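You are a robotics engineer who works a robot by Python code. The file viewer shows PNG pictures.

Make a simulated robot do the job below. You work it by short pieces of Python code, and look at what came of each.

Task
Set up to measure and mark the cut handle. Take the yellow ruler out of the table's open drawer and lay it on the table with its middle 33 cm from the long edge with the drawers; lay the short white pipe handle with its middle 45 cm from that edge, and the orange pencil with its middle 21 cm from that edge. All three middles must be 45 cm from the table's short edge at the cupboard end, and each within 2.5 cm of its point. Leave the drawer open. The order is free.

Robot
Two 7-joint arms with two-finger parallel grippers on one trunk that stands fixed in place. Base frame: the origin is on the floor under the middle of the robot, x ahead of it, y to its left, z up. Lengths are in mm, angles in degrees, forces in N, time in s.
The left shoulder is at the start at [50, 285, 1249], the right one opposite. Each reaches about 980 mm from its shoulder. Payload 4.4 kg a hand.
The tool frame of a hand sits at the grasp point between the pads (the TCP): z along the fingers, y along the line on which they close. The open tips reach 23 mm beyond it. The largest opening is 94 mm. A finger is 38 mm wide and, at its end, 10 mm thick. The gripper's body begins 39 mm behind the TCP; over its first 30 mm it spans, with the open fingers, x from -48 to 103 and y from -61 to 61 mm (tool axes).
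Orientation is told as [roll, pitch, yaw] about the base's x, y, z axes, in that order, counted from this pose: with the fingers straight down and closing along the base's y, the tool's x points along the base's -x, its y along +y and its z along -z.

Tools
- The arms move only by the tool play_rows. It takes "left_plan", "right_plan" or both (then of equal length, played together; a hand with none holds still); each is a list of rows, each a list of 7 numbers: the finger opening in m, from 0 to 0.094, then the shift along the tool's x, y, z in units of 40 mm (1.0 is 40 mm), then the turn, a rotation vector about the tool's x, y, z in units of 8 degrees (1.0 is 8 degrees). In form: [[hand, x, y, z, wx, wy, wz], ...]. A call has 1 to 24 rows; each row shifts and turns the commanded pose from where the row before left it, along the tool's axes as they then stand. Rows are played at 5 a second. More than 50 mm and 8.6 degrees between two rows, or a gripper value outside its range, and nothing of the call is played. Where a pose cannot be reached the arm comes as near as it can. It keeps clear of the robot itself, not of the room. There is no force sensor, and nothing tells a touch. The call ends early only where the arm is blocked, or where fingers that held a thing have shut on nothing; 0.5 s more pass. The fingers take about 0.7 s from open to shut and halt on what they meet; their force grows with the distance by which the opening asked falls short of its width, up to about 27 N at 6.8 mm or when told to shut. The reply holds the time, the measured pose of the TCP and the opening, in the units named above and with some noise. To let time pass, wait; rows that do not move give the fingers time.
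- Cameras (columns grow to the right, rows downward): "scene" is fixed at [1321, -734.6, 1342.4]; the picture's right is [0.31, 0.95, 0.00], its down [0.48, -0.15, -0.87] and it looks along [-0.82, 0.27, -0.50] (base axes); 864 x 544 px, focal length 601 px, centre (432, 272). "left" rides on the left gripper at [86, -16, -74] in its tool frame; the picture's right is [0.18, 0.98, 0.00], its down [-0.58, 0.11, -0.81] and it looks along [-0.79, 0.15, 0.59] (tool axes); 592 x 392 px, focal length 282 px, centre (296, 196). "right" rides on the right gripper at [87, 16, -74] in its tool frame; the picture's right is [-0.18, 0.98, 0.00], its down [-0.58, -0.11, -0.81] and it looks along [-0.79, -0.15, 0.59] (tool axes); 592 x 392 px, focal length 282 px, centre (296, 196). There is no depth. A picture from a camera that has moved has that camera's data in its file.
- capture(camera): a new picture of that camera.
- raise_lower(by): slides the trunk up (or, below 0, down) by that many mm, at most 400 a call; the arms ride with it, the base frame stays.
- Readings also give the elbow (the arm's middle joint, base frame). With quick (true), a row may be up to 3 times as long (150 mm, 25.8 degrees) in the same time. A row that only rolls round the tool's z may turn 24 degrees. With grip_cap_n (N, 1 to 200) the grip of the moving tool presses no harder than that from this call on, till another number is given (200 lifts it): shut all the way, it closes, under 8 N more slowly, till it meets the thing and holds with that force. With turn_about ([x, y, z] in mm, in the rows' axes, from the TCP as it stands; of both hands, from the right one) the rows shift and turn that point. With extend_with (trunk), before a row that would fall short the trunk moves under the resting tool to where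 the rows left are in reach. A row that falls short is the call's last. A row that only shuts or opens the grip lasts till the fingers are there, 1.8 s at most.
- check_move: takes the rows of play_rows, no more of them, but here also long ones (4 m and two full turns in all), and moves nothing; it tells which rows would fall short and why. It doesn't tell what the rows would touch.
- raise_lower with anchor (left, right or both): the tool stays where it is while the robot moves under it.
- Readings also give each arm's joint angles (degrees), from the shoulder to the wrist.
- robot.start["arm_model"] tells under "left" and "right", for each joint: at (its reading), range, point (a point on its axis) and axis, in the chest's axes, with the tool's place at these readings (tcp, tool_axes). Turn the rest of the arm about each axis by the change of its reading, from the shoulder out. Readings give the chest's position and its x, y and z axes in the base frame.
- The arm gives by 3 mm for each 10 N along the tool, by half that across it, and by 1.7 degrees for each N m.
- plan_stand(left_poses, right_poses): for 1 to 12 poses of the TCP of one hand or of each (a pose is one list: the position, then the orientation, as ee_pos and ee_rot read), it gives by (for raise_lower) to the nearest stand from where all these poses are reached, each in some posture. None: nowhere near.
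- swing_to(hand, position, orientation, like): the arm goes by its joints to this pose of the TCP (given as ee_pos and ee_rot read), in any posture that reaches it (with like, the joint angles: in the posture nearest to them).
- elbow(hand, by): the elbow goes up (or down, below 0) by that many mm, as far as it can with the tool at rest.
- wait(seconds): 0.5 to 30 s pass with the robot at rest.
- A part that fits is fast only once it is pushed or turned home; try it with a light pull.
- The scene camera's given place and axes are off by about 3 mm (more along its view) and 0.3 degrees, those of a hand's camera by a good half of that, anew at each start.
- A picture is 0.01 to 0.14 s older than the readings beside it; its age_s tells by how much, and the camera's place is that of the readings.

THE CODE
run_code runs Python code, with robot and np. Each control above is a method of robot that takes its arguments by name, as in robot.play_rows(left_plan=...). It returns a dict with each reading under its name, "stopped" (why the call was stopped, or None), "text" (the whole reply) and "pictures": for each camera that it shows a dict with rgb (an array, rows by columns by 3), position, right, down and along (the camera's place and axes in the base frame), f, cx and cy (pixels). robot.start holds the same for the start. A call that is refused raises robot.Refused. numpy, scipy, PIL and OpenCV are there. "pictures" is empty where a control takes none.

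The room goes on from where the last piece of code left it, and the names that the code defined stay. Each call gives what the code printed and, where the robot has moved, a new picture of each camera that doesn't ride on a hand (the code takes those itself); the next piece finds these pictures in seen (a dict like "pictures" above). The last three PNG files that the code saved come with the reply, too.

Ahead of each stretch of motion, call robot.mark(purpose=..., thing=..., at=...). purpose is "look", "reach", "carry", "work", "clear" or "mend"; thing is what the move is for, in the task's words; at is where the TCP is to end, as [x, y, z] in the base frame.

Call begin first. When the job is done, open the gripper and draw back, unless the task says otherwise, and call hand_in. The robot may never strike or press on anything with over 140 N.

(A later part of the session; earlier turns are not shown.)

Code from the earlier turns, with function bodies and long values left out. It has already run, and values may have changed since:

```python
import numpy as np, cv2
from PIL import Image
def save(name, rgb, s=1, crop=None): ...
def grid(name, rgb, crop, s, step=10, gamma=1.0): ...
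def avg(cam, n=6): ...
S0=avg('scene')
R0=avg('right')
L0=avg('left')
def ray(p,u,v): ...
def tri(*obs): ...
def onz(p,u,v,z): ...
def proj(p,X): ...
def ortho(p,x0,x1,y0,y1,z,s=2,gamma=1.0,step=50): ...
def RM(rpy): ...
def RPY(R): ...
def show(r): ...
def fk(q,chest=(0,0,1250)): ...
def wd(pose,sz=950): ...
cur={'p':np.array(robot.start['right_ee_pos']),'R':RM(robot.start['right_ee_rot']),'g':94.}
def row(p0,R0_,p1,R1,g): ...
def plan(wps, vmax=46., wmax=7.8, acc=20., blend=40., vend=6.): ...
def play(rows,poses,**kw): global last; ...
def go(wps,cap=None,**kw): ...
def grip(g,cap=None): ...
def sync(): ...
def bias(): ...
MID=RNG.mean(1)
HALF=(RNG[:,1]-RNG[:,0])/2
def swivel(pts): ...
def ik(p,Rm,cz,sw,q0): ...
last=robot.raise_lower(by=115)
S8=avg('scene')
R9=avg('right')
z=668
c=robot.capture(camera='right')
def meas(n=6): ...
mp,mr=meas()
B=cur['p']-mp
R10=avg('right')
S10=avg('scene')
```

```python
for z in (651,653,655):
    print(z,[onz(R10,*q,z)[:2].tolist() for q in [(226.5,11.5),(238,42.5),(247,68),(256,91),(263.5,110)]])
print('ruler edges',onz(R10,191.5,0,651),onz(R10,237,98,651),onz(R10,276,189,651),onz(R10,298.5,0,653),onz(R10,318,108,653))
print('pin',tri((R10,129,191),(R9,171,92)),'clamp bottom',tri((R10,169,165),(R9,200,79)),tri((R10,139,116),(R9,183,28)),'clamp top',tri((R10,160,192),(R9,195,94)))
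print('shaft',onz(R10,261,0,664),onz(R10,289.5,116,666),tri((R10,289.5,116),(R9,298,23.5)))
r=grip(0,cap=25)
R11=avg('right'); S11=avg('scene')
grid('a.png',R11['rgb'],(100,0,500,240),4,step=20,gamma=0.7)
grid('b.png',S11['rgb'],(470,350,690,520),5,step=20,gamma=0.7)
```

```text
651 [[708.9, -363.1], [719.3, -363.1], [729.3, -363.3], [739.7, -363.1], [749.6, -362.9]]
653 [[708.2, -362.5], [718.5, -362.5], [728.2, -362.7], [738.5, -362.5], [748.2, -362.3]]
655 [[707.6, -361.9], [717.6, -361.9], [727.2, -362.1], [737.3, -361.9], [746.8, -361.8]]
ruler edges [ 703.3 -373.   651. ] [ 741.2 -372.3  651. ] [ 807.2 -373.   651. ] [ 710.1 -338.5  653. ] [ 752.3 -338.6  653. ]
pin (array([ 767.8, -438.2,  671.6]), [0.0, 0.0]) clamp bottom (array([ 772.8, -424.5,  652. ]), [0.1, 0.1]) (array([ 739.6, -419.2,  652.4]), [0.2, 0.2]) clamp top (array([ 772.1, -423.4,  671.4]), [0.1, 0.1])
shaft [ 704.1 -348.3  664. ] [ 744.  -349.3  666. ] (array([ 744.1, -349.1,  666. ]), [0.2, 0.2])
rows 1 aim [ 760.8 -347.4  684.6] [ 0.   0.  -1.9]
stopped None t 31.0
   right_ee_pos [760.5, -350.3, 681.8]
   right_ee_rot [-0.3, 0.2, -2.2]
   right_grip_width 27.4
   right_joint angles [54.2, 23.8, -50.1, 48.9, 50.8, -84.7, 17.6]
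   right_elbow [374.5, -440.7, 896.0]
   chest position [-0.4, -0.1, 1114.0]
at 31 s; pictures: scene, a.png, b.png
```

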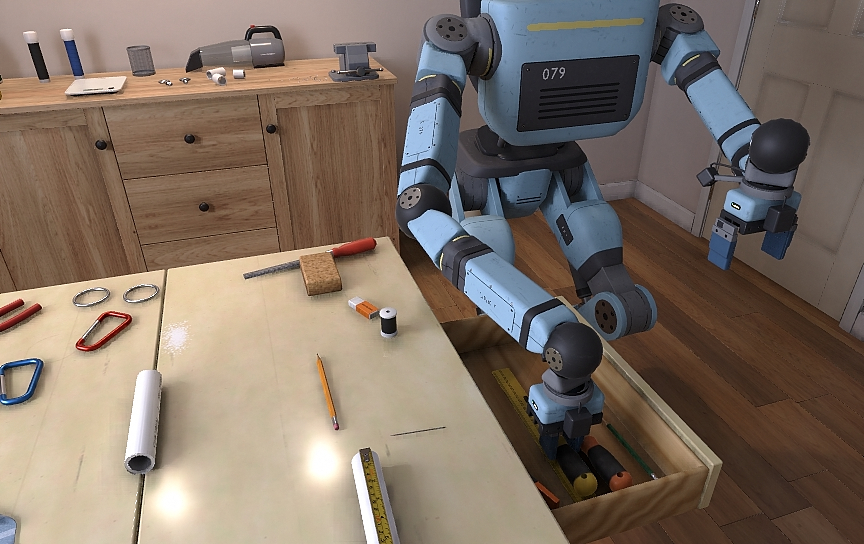

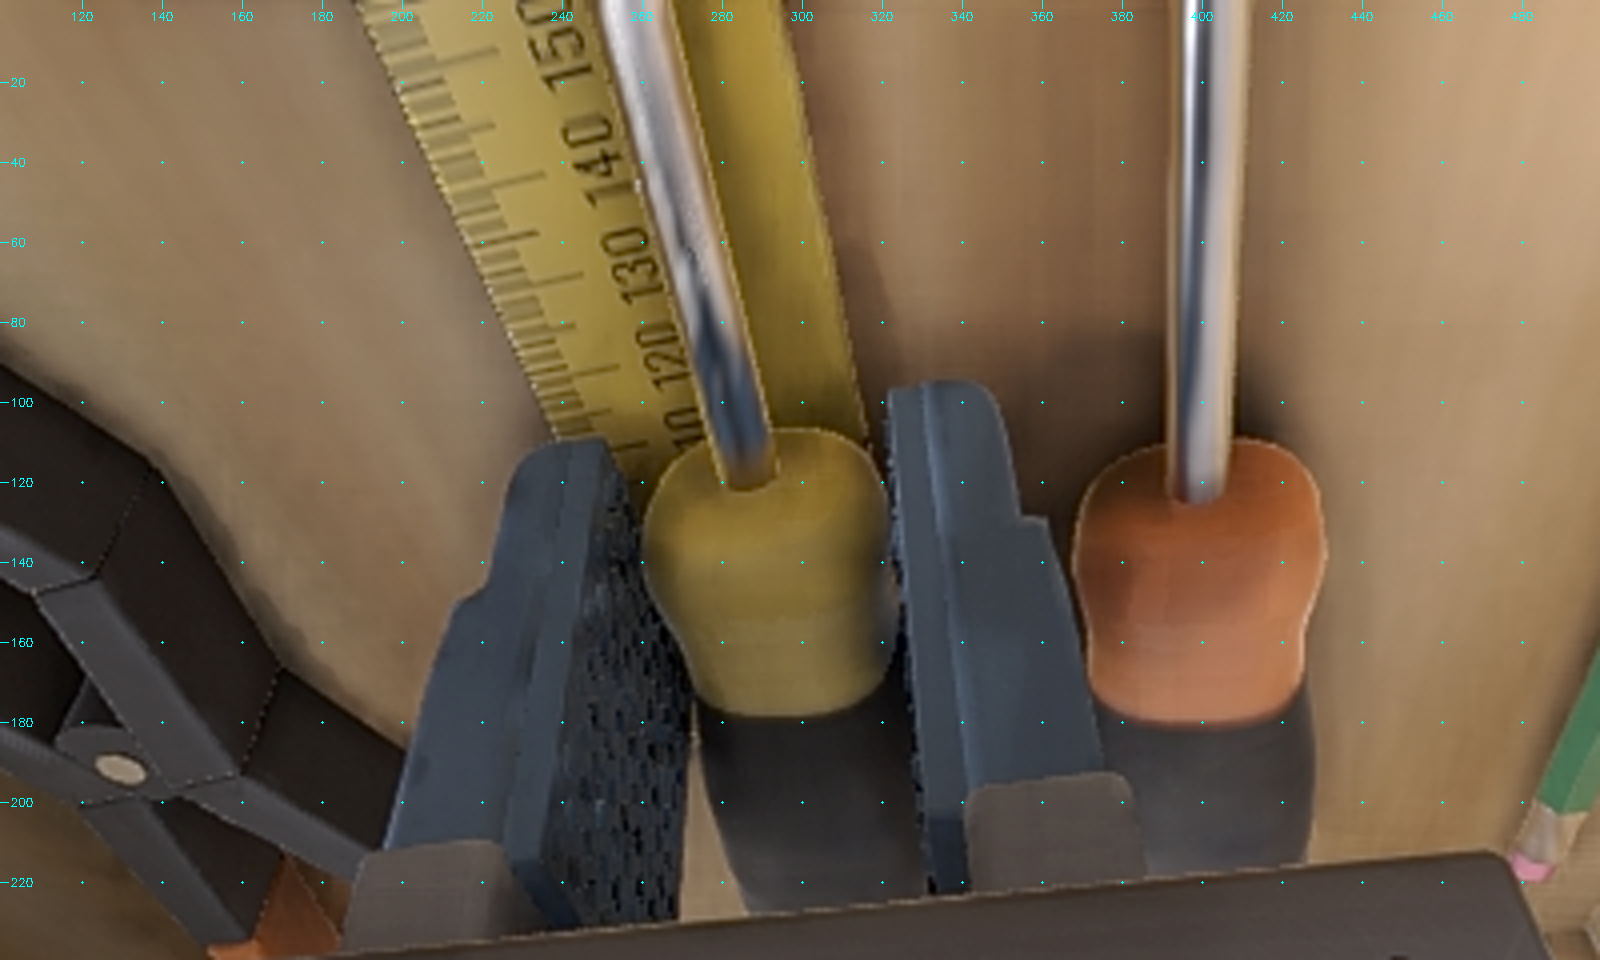

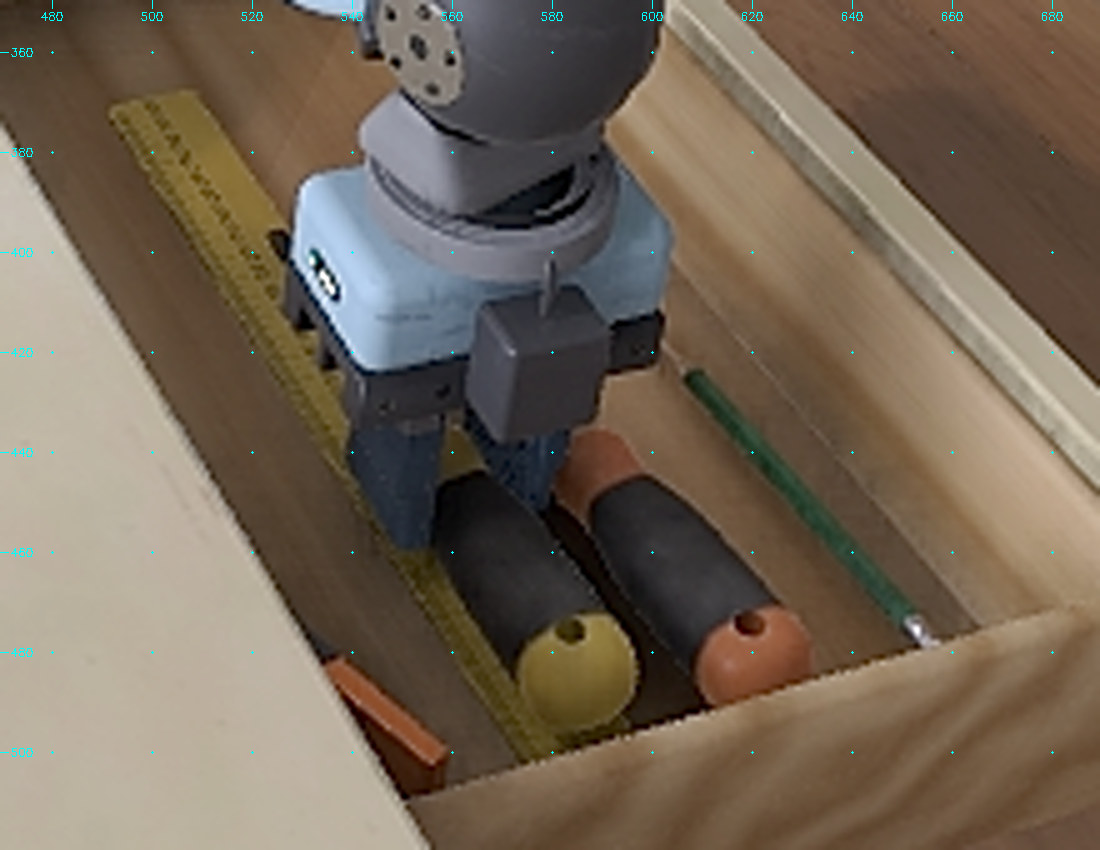

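```python
B=cur['p']-np.array([760.5,-350.35,681.85]); print(B)
robot.mark(purpose='carry',thing='yellow screwdriver on the ruler',at=[743.5,-389.3,679.5])
r=go([(np.array([758,-351.5,692])+B,[0,0,-1.9],0),(np.array([743.5,-388,692])+B,[0,0,1.3],0),(np.array([743.5,-389.2,684])+B,[0,0,1.3],0)],vmax=13,vend=3,acc=8,blend=8)
R12=avg('right'); S12=avg('scene')
grid('a.png',R12['rgb'],(100,0,500,240),4,step=20,gamma=0.7)
grid('b.png',S12['rgb'],(470,350,690,520),5,step=20,gamma=0.7)
```

```text
[0.3  2.95 2.75]
rows 7 aim [ 743.8 -386.2  686.8] [0.  0.  1.3]
stopped None t 32.7
   right_ee_pos [744.5, -389.4, 684.9]
   right_ee_rot [-0.3, 0.0, 1.1]
   right_grip_width 27.4
   right_joint angles [52.7, 28.8, -50.7, 53.1, 53.2, -84.6, 13.7]
   right_elbow [356.6, -476.2, 896.5]
   chest position [-0.6, -0.1, 1115.1]
at 33 s; pictures: scene, a.png, b.png
```

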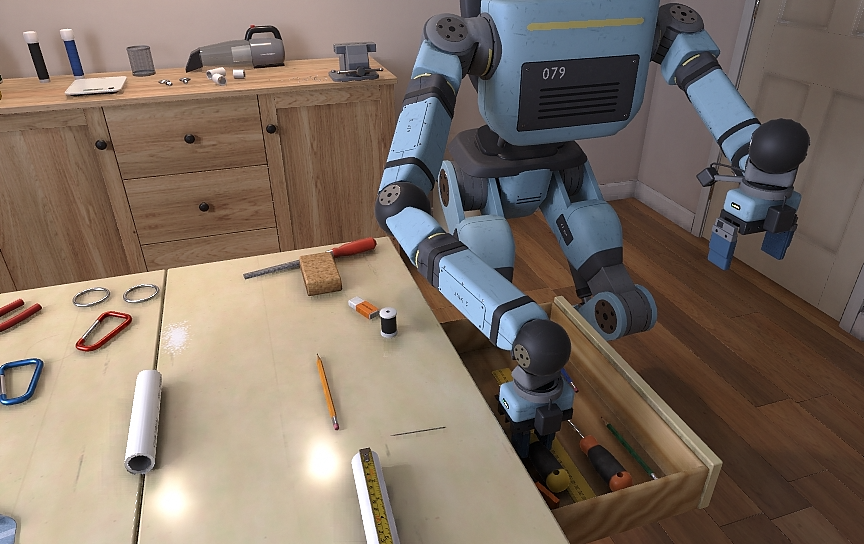

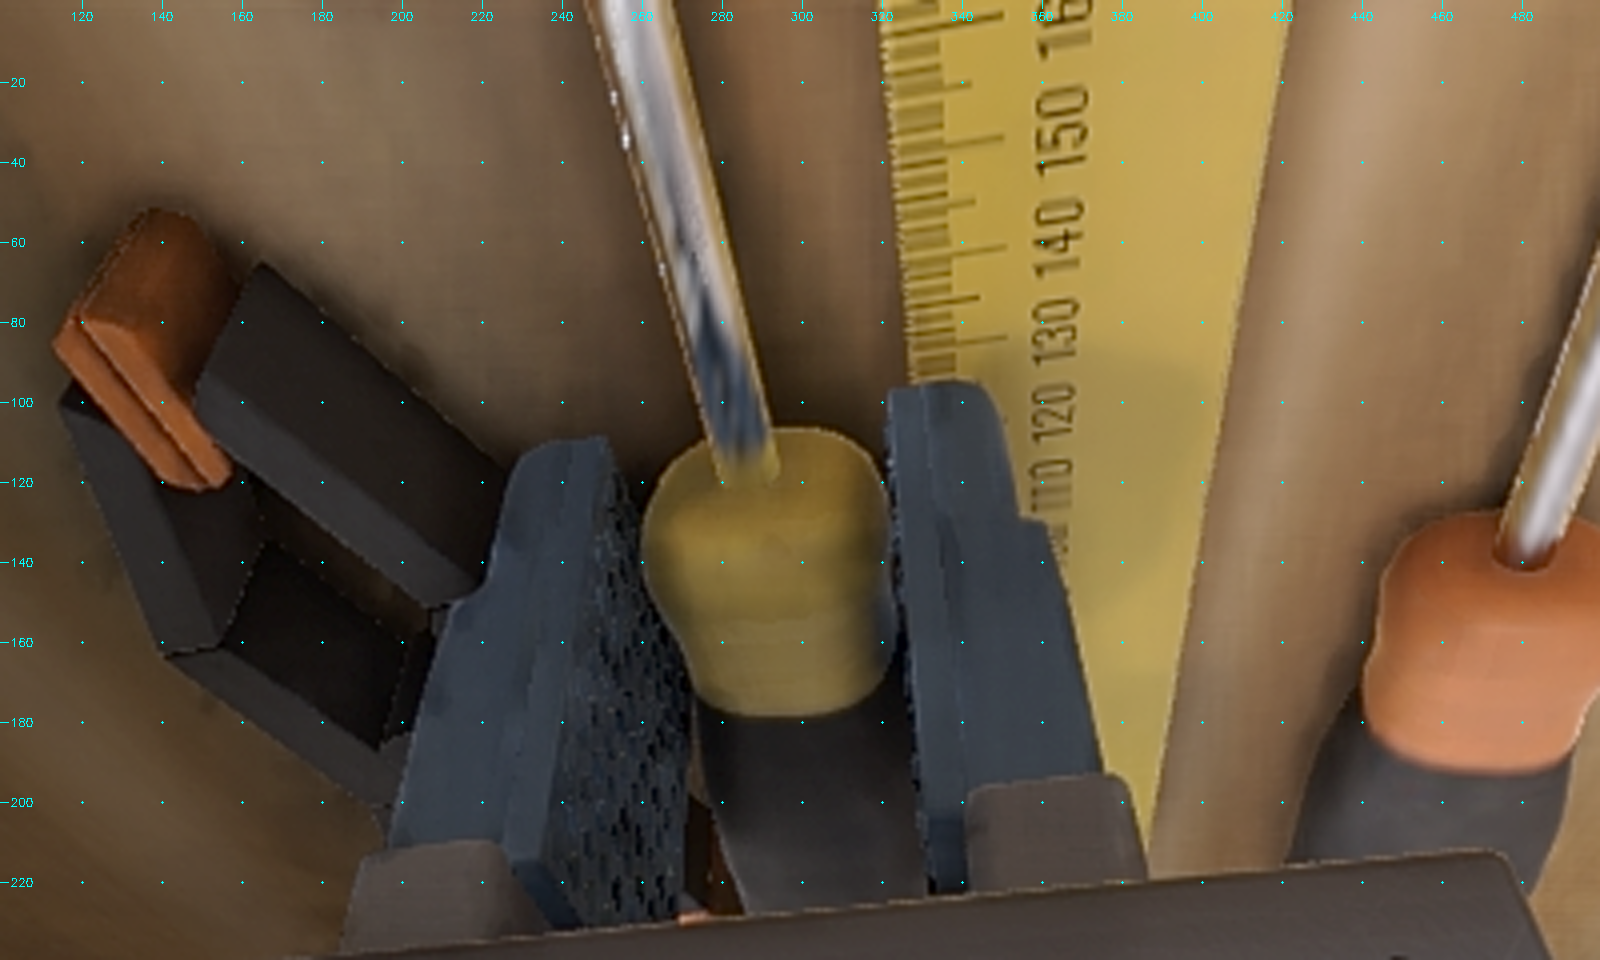

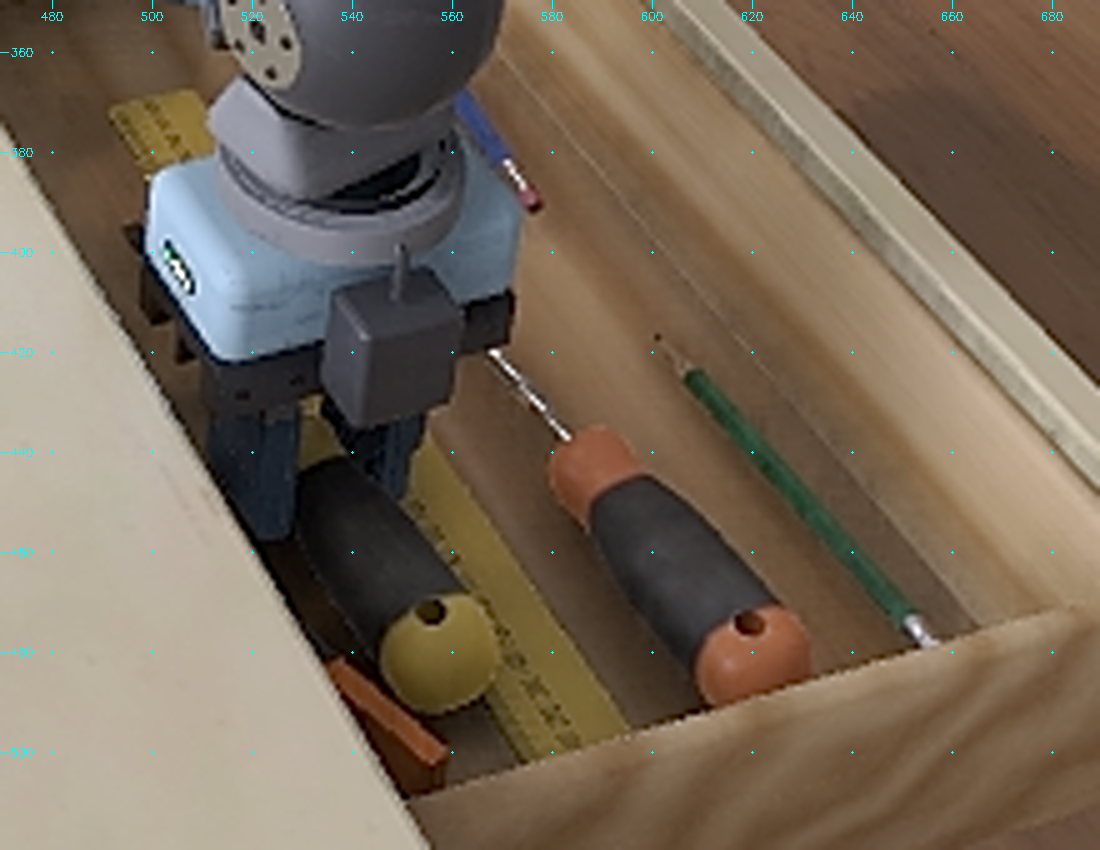

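```python
print('shaft',onz(R12,255.5,0,666.5),onz(R12,286.5,116,669))
print('ruler edge',onz(R12,319.5,0,652.5),onz(R12,327,94,652.5),onz(R12,422,0,654),onz(R12,387,216,654))
print('ticks',tri((R12,350.5,33.5),(R11,224,11.5)),tri((R12,351,60.5),(R11,235.5,43)),tri((R12,351.5,84),(R11,245,68)))
r=go([(cur['p']+[-0.7,-0.3,-5.4],[0,0,1.5],0)],vmax=4,vend=2,acc=5)
robot.mark(purpose='clear',thing='yellow screwdriver on the ruler',at=[743.5,-389.5,679.5])
r=grip(34)
R13=avg('right'); S13=avg('scene')
grid('a.png',R13['rgb'],(100,0,500,240),4,step=20,gamma=0.7)
grid('b.png',S13['rgb'],(470,350,690,520),5,step=20,gamma=0.7)
```

```text
shaft [ 687.4 -391.7  666.5] [ 726.5 -390.3  669. ]
ruler edge [ 695.3 -373.6  652.5] [ 730.6 -373.8  652.5] [ 700.2 -341.1  654. ] [ 832.8 -340.1  654. ]
ticks (array([ 708.2, -363.4,  650.4]), [0.2, 0.2]) (array([ 718.4, -363.4,  650.8]), [0.0, 0.0]) (array([ 728. , -363.4,  651.6]), [0.2, 0.2])
rows 3 aim [ 743.1 -386.5  681.4] [0.  0.  1.5]
stopped None t 33.5
   right_ee_pos [743.7, -388.9, 678.5]
   right_ee_rot [-0.3, 0.1, 1.5]
   right_grip_width 27.4
   right_joint angles [52.4, 28.7, -50.8, 52.9, 53.1, -84.1, 13.2]
   right_elbow [352.9, -469.7, 895.5]
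   chest position [-0.6, -0.0, 1115.1]
rows 1 aim [ 743.1 -386.5  681.4] [0.  0.  1.5]
stopped None t 34.4
   right_ee_pos [743.7, -388.9, 678.5]
   right_ee_rot [-0.3, 0.1, 1.5]
   right_grip_width 34.5
   right_joint angles [52.4, 28.7, -50.7, 52.9, 53.1, -84.1, 13.2]
   right_elbow [352.9, -469.7, 895.5]
   chest position [-0.7, -0.0, 1115.1]
at 34 s; pictures: scene, a.png, b.png
```

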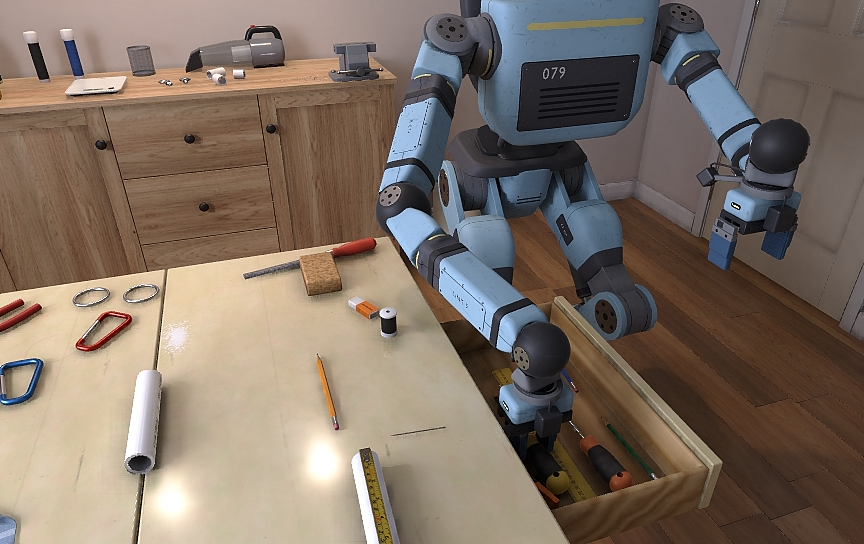

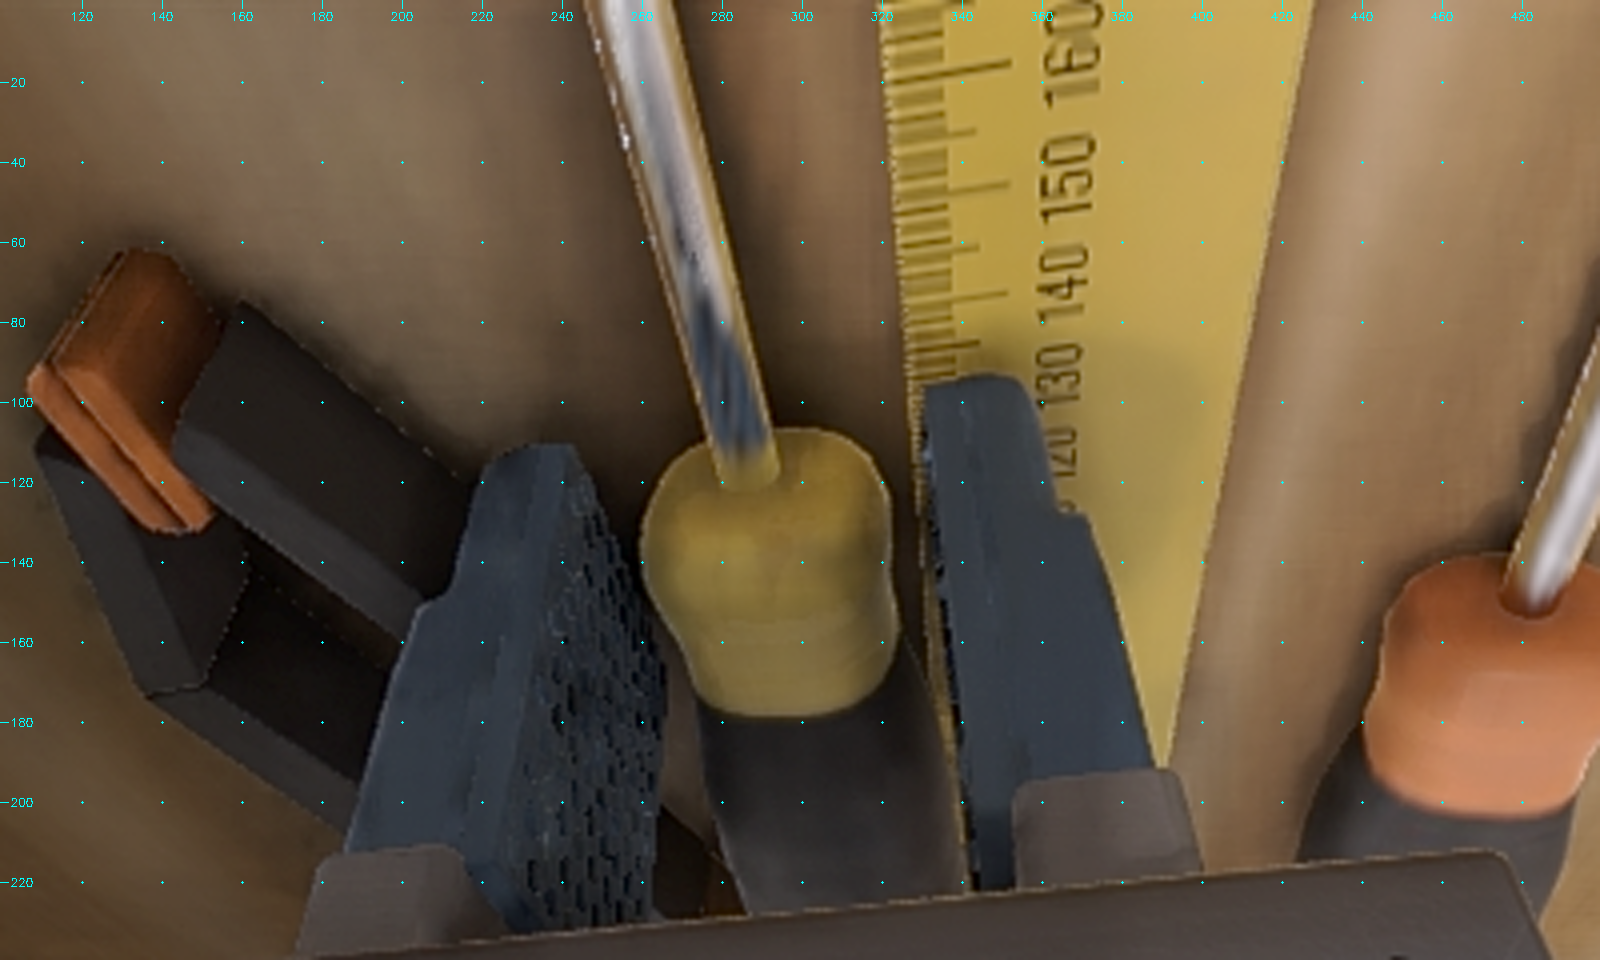

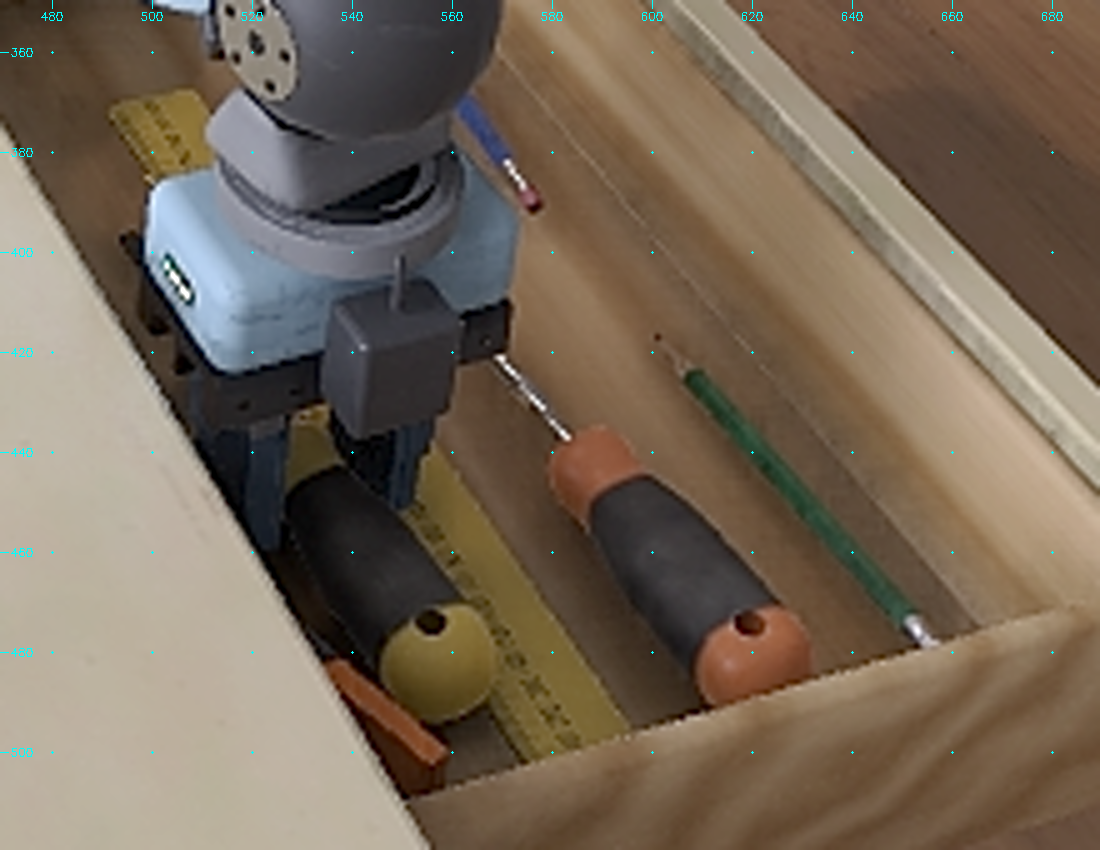

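```python
B=np.array([-0.2,2.7,2.7])
robot.mark(purpose='reach',thing='yellow ruler',at=[688,-357,673.5])
r=go([(np.array([742,-389,713])+B,[0,0,1.3],34),(np.array([688,-357,713])+B,[0.3,0,0.2],38),(np.array([688,-357,694])+B,[0.3,0,0.2],38)],vmax=22,vend=4,acc=14,blend=12)
R14=avg('right'); S14=avg('scene')
grid('a.png',R14['rgb'],(100,0,500,240),4,step=20,gamma=0.7)
grid('b.png',S14['rgb'],(470,350,690,520),5,step=20,gamma=0.7)
```

```text
rows 8 aim [ 687.8 -354.3  696.7] [ 0.3 -0.   0.2]
stopped None t 36.3
   right_ee_pos [688.8, -355.5, 693.4]
   right_ee_rot [-0.1, 0.1, 0.3]
   right_grip_width 37.5
   right_joint angles [46.2, 33.7, -49.2, 70.6, 52.9, -88.9, 24.0]
   right_elbow [315.6, -507.1, 876.7]
   chest position [-0.8, -0.0, 1115.1]
at 36 s; pictures: scene, a.png, b.png
```

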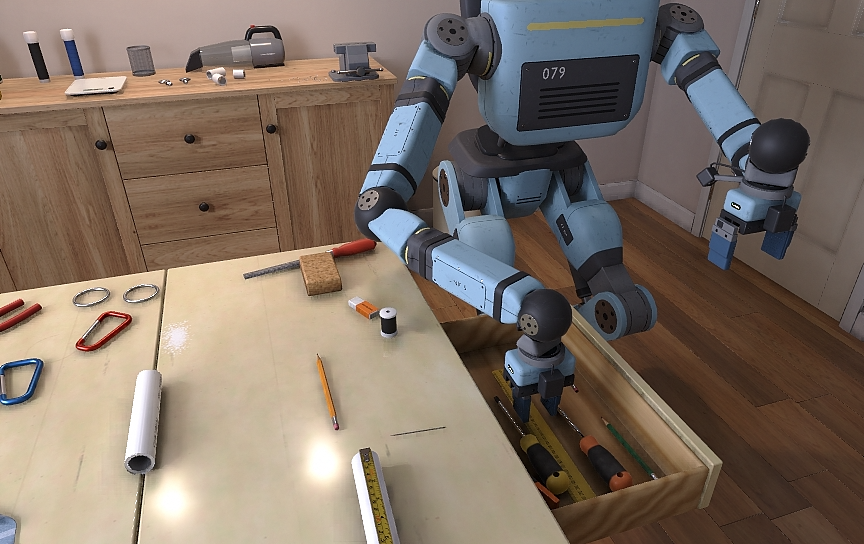

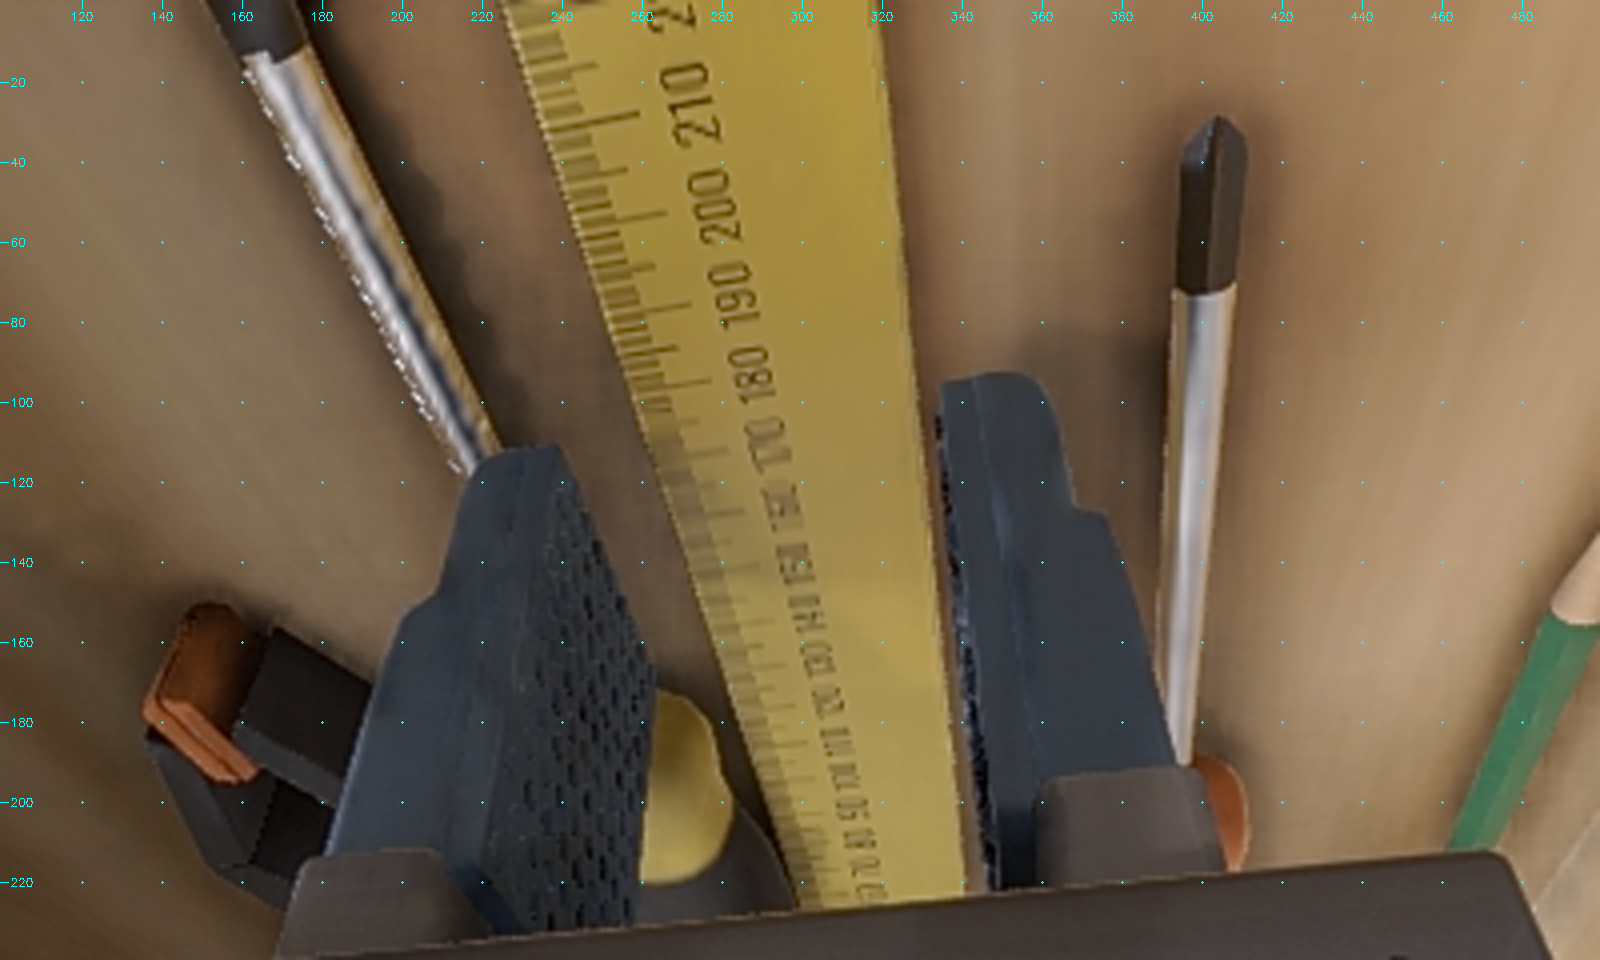

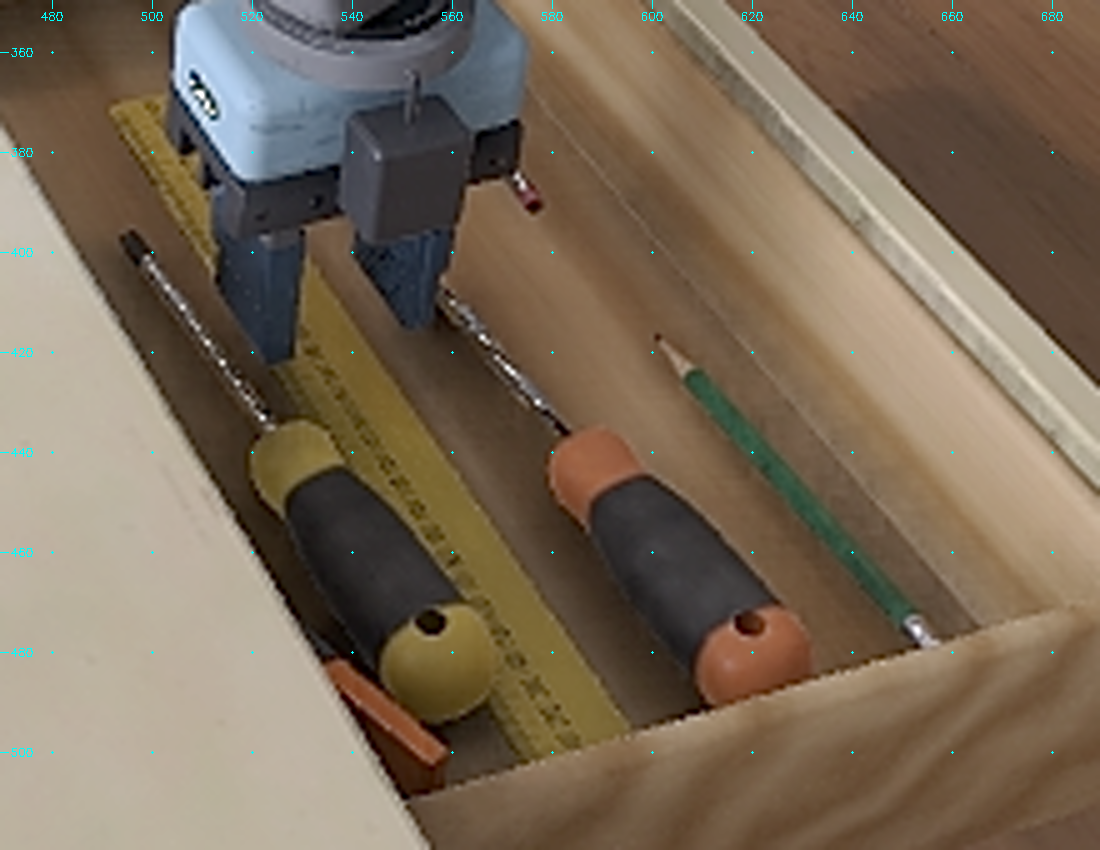

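```python
for z in (651,652,653,654):
    print(z,[onz(R14,*q,z)[:2].tolist() for q in [(259.5,28),(266,52.5),(272.3,74.8),(277.5,94.5),(282.5,112.5)]])
print('edges',onz(R14,224.5,0,651.5),onz(R14,262,118,651.5),onz(R14,298,224,651.5),'|',onz(R14,319,0,653),onz(R14,329,98,653),onz(R14,341,222,653))
print('shaft',onz(R14,168.5,14,657),onz(R14,219,112,661))
print('orange tip',tri((R14,404,28.5),(S0,551,400.3),(R0,376,149.5)))
print('clamp corner',tri((R14,168,156.5),(R13,160,74.5),(R12,165,65)))
print('sd hole now',onz(S14,555.5,474,679.4),'was',onz(S0,584.3,475.5,682.6),'tip now',onz(S14,494.5,396,655),'was',onz(S0,524.5,395.5,658))
print(R14['position'])
```

```text
651 [[647.3, -363.3], [656.9, -363.3], [667.0, -363.2], [677.1, -363.2], [687.5, -363.2]]
652 [[646.9, -363.1], [656.5, -363.2], [666.5, -363.0], [676.5, -363.0], [686.8, -363.0]]
653 [[646.5, -362.9], [656.0, -363.0], [665.9, -362.8], [675.8, -362.9], [686.1, -362.8]]
654 [[646.1, -362.7], [655.5, -362.8], [665.3, -362.6], [675.2, -362.7], [685.3, -362.6]]
edges [ 635.7 -372.9  651.5] [ 688.6 -374.   651.5] [ 795.9 -374.5  651.5] | [ 641.4 -339.5  653. ] [ 682.  -339.5  653. ] [ 796.5 -340.   653. ]
shaft [ 634.6 -392.6  657. ] [ 674.6 -389.7  661. ]
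orange tip (array([ 656.7, -308.9,  654.9]), [0.9, 2.5, 3.0])
clamp corner (array([ 710.5, -440. ,  646.2]), [0.5, 0.6, 0.9])
sd hole now [ 817.7 -391.3  679.4] was [ 834.7 -356.3  682.6] tip now [ 619.  -397.4  655. ] was [ 636.3 -350.5  658. ]
[ 601.  -340.5  768.1]
at 36 s; pictures: none, as the robot has not moved
```

```python
fl=onz(R14,239,111,671.3); fr=onz(R14,334.5,95,671.3); print(fl,fr,(fl+fr)/2)
dy=float(-356.8-(fl[1]+fr[1])/2); print(dy)
r=go([(cur['p']+[0,dy,-20.3],[0.3,0,0.0],38)],vmax=9,vend=2,acc=6)
R15=avg('right'); S15=avg('scene')
print(R15['position'])
grid('a.png',R15['rgb'],(160,20,420,200),6,step=20,gamma=0.7)
grid('b.png',S15['rgb'],(480,370,600,470),9,step=20,gamma=0.7)
```

```text
[ 668.6 -376.7  671.3] [ 668.2 -337.5  671.3] [ 668.4 -357.1  671.3]
0.30000000000001137
rows 4 aim [ 687.8 -354.   676.4] [0.3 0.  0. ]
stopped None t 37.6
   right_ee_pos [687.6, -355.6, 672.9]
   right_ee_rot [-0.1, 0.0, 0.3]
   right_grip_width 37.5
   right_joint angles [45.9, 33.2, -50.7, 68.5, 53.0, -86.4, 23.6]
   right_elbow [315.8, -503.2, 873.6]
   chest position [-0.7, -0.0, 1114.9]
[ 600.9 -340.8  747.6]
at 38 s; pictures: scene, a.png, b.png
```

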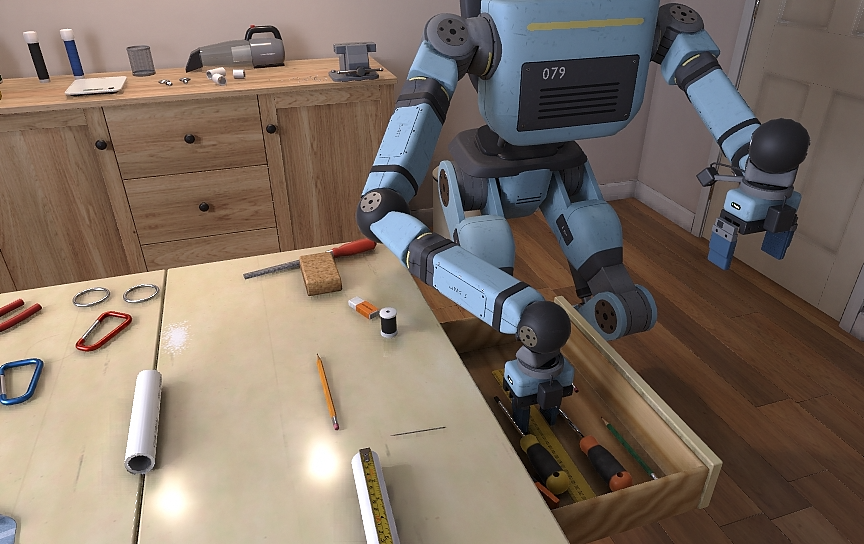

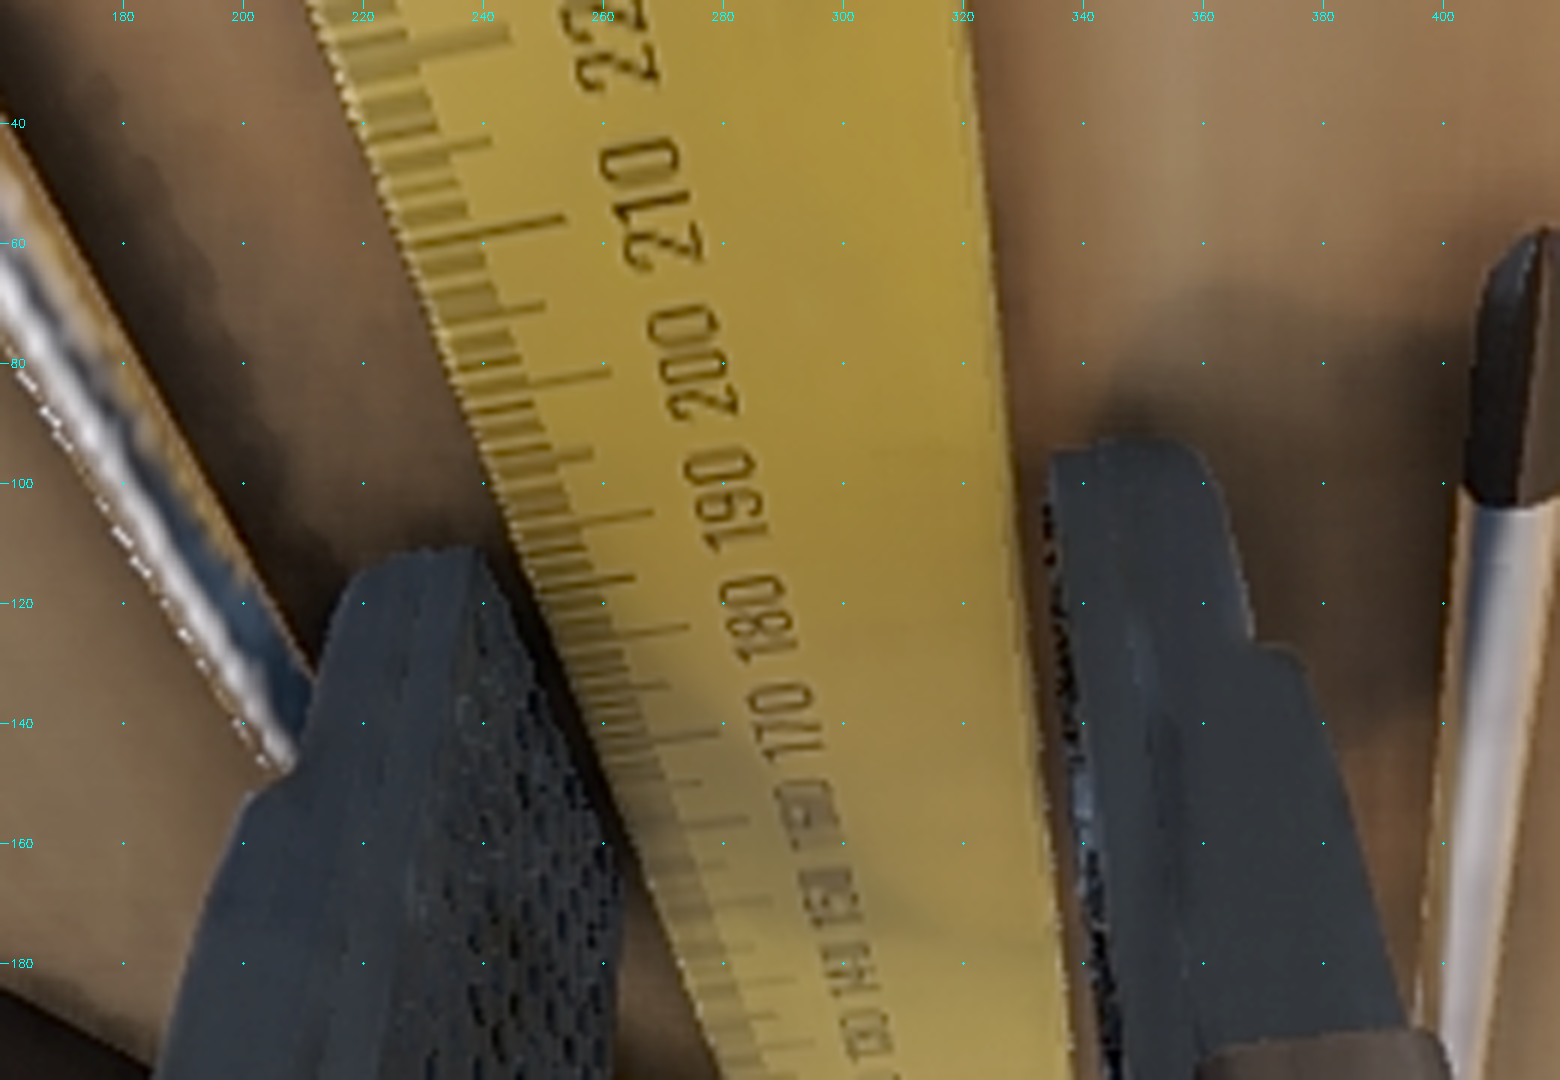

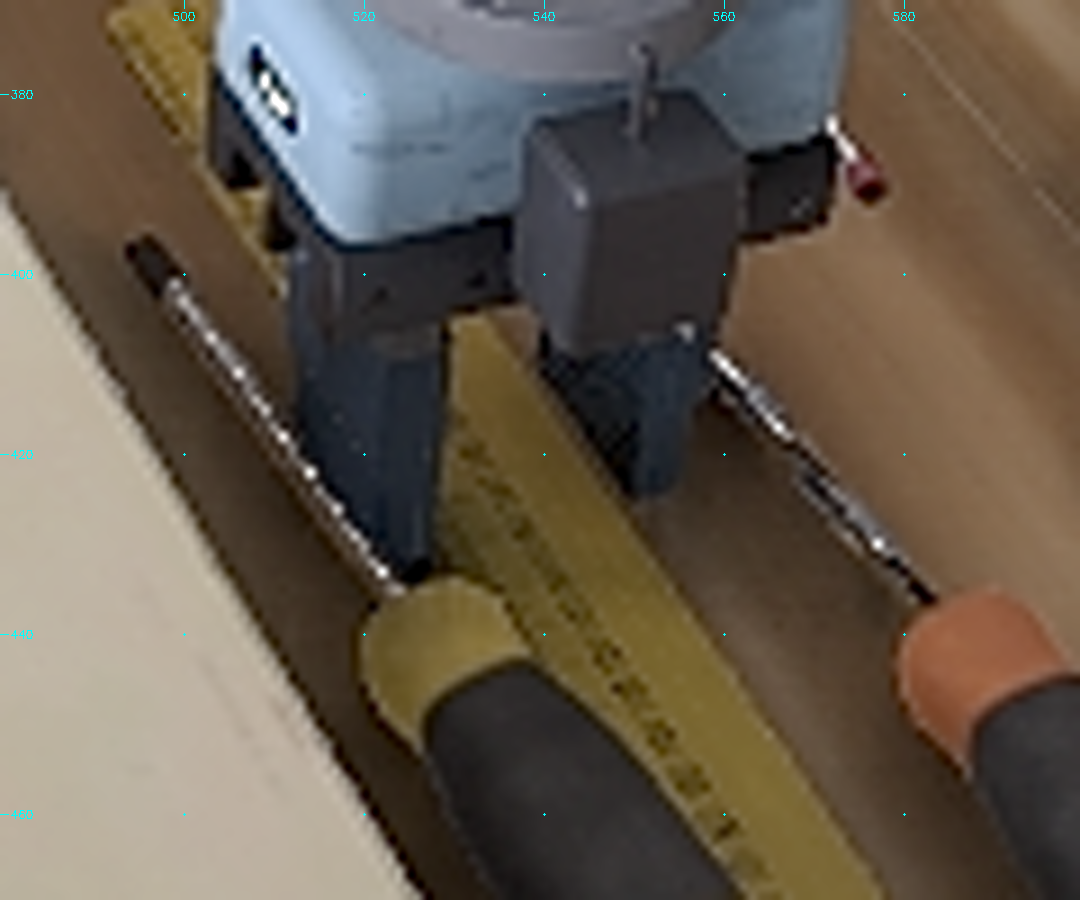

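```python
T=[(254,56),(261.5,81.5),(268.5,104.7),(274.5,124),(279.5,141.5),(284.5,156),(288.5,170)]
for z in (650,651,652,653):
    xs=[onz(R15,*q,z)[0] for q in T]
    print(z,np.polyfit(np.arange(7),xs,1).round(2),'finger',(onz(R15,264,166,z)-onz(R15,238.8,110.7,z)).round(1),(onz(R15,334.5,95,z)-onz(R15,238.8,110.7,z)).round(1))
r=go([(cur['p']+[0,0,-1.3],[0.3,0,0.0],38)],vmax=9,vend=2,acc=6)
R16=avg('right'); print(R16['position'])
r=grip(0,cap=20)
R17=avg('right'); S17=avg('scene'); print(R17['position'])
grid('c.png',R16['rgb'],(160,20,420,200),5,step=20,gamma=0.7)
grid('a.png',R17['rgb'],(160,20,420,200),5,step=20,gamma=0.7)
grid('b.png',S17['rgb'],(470,350,690,520),5,step=20,gamma=0.7)
```

```text
650 [ 10.13 647.7 ] finger [34.6  1.2  0. ] [-0.3 39.5  0. ]
651 [ 10.02 647.24] finger [34.3  1.2  0. ] [-0.3 39.2  0. ]
652 [  9.93 646.74] finger [33.9  1.2  0. ] [-0.3 38.8  0. ]
653 [  9.81 646.29] finger [33.6  1.2  0. ] [-0.3 38.3  0. ]
rows 1 aim [ 687.8 -354.   675.1] [0.3 0.  0. ]
stopped None t 37.9
   right_ee_pos [688.2, -356.2, 671.8]
   right_ee_rot [0.0, 0.0, 0.3]
   right_grip_width 37.5
   right_joint angles [45.9, 33.1, -50.7, 68.4, 52.9, -86.3, 23.5]
   right_elbow [313.8, -501.7, 870.1]
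   chest position [-0.7, -0.0, 1114.9]
[ 602.  -339.9  747.2]
rows 1 aim [ 687.8 -354.   675.1] [0.3 0.  0. ]
stopped None t 38.7
   right_ee_pos [688.3, -356.1, 671.7]
   right_ee_rot [0.1, 0.0, -0.3]
   right_grip_width 33.2
   right_joint angles [45.8, 33.1, -50.6, 68.4, 52.9, -86.3, 24.0]
   right_elbow [313.8, -501.7, 870.1]
   chest position [-0.7, -0.0, 1114.9]
[ 602.3 -338.9  746.4]
at 39 s; pictures: scene, c.png, a.png, b.png
```

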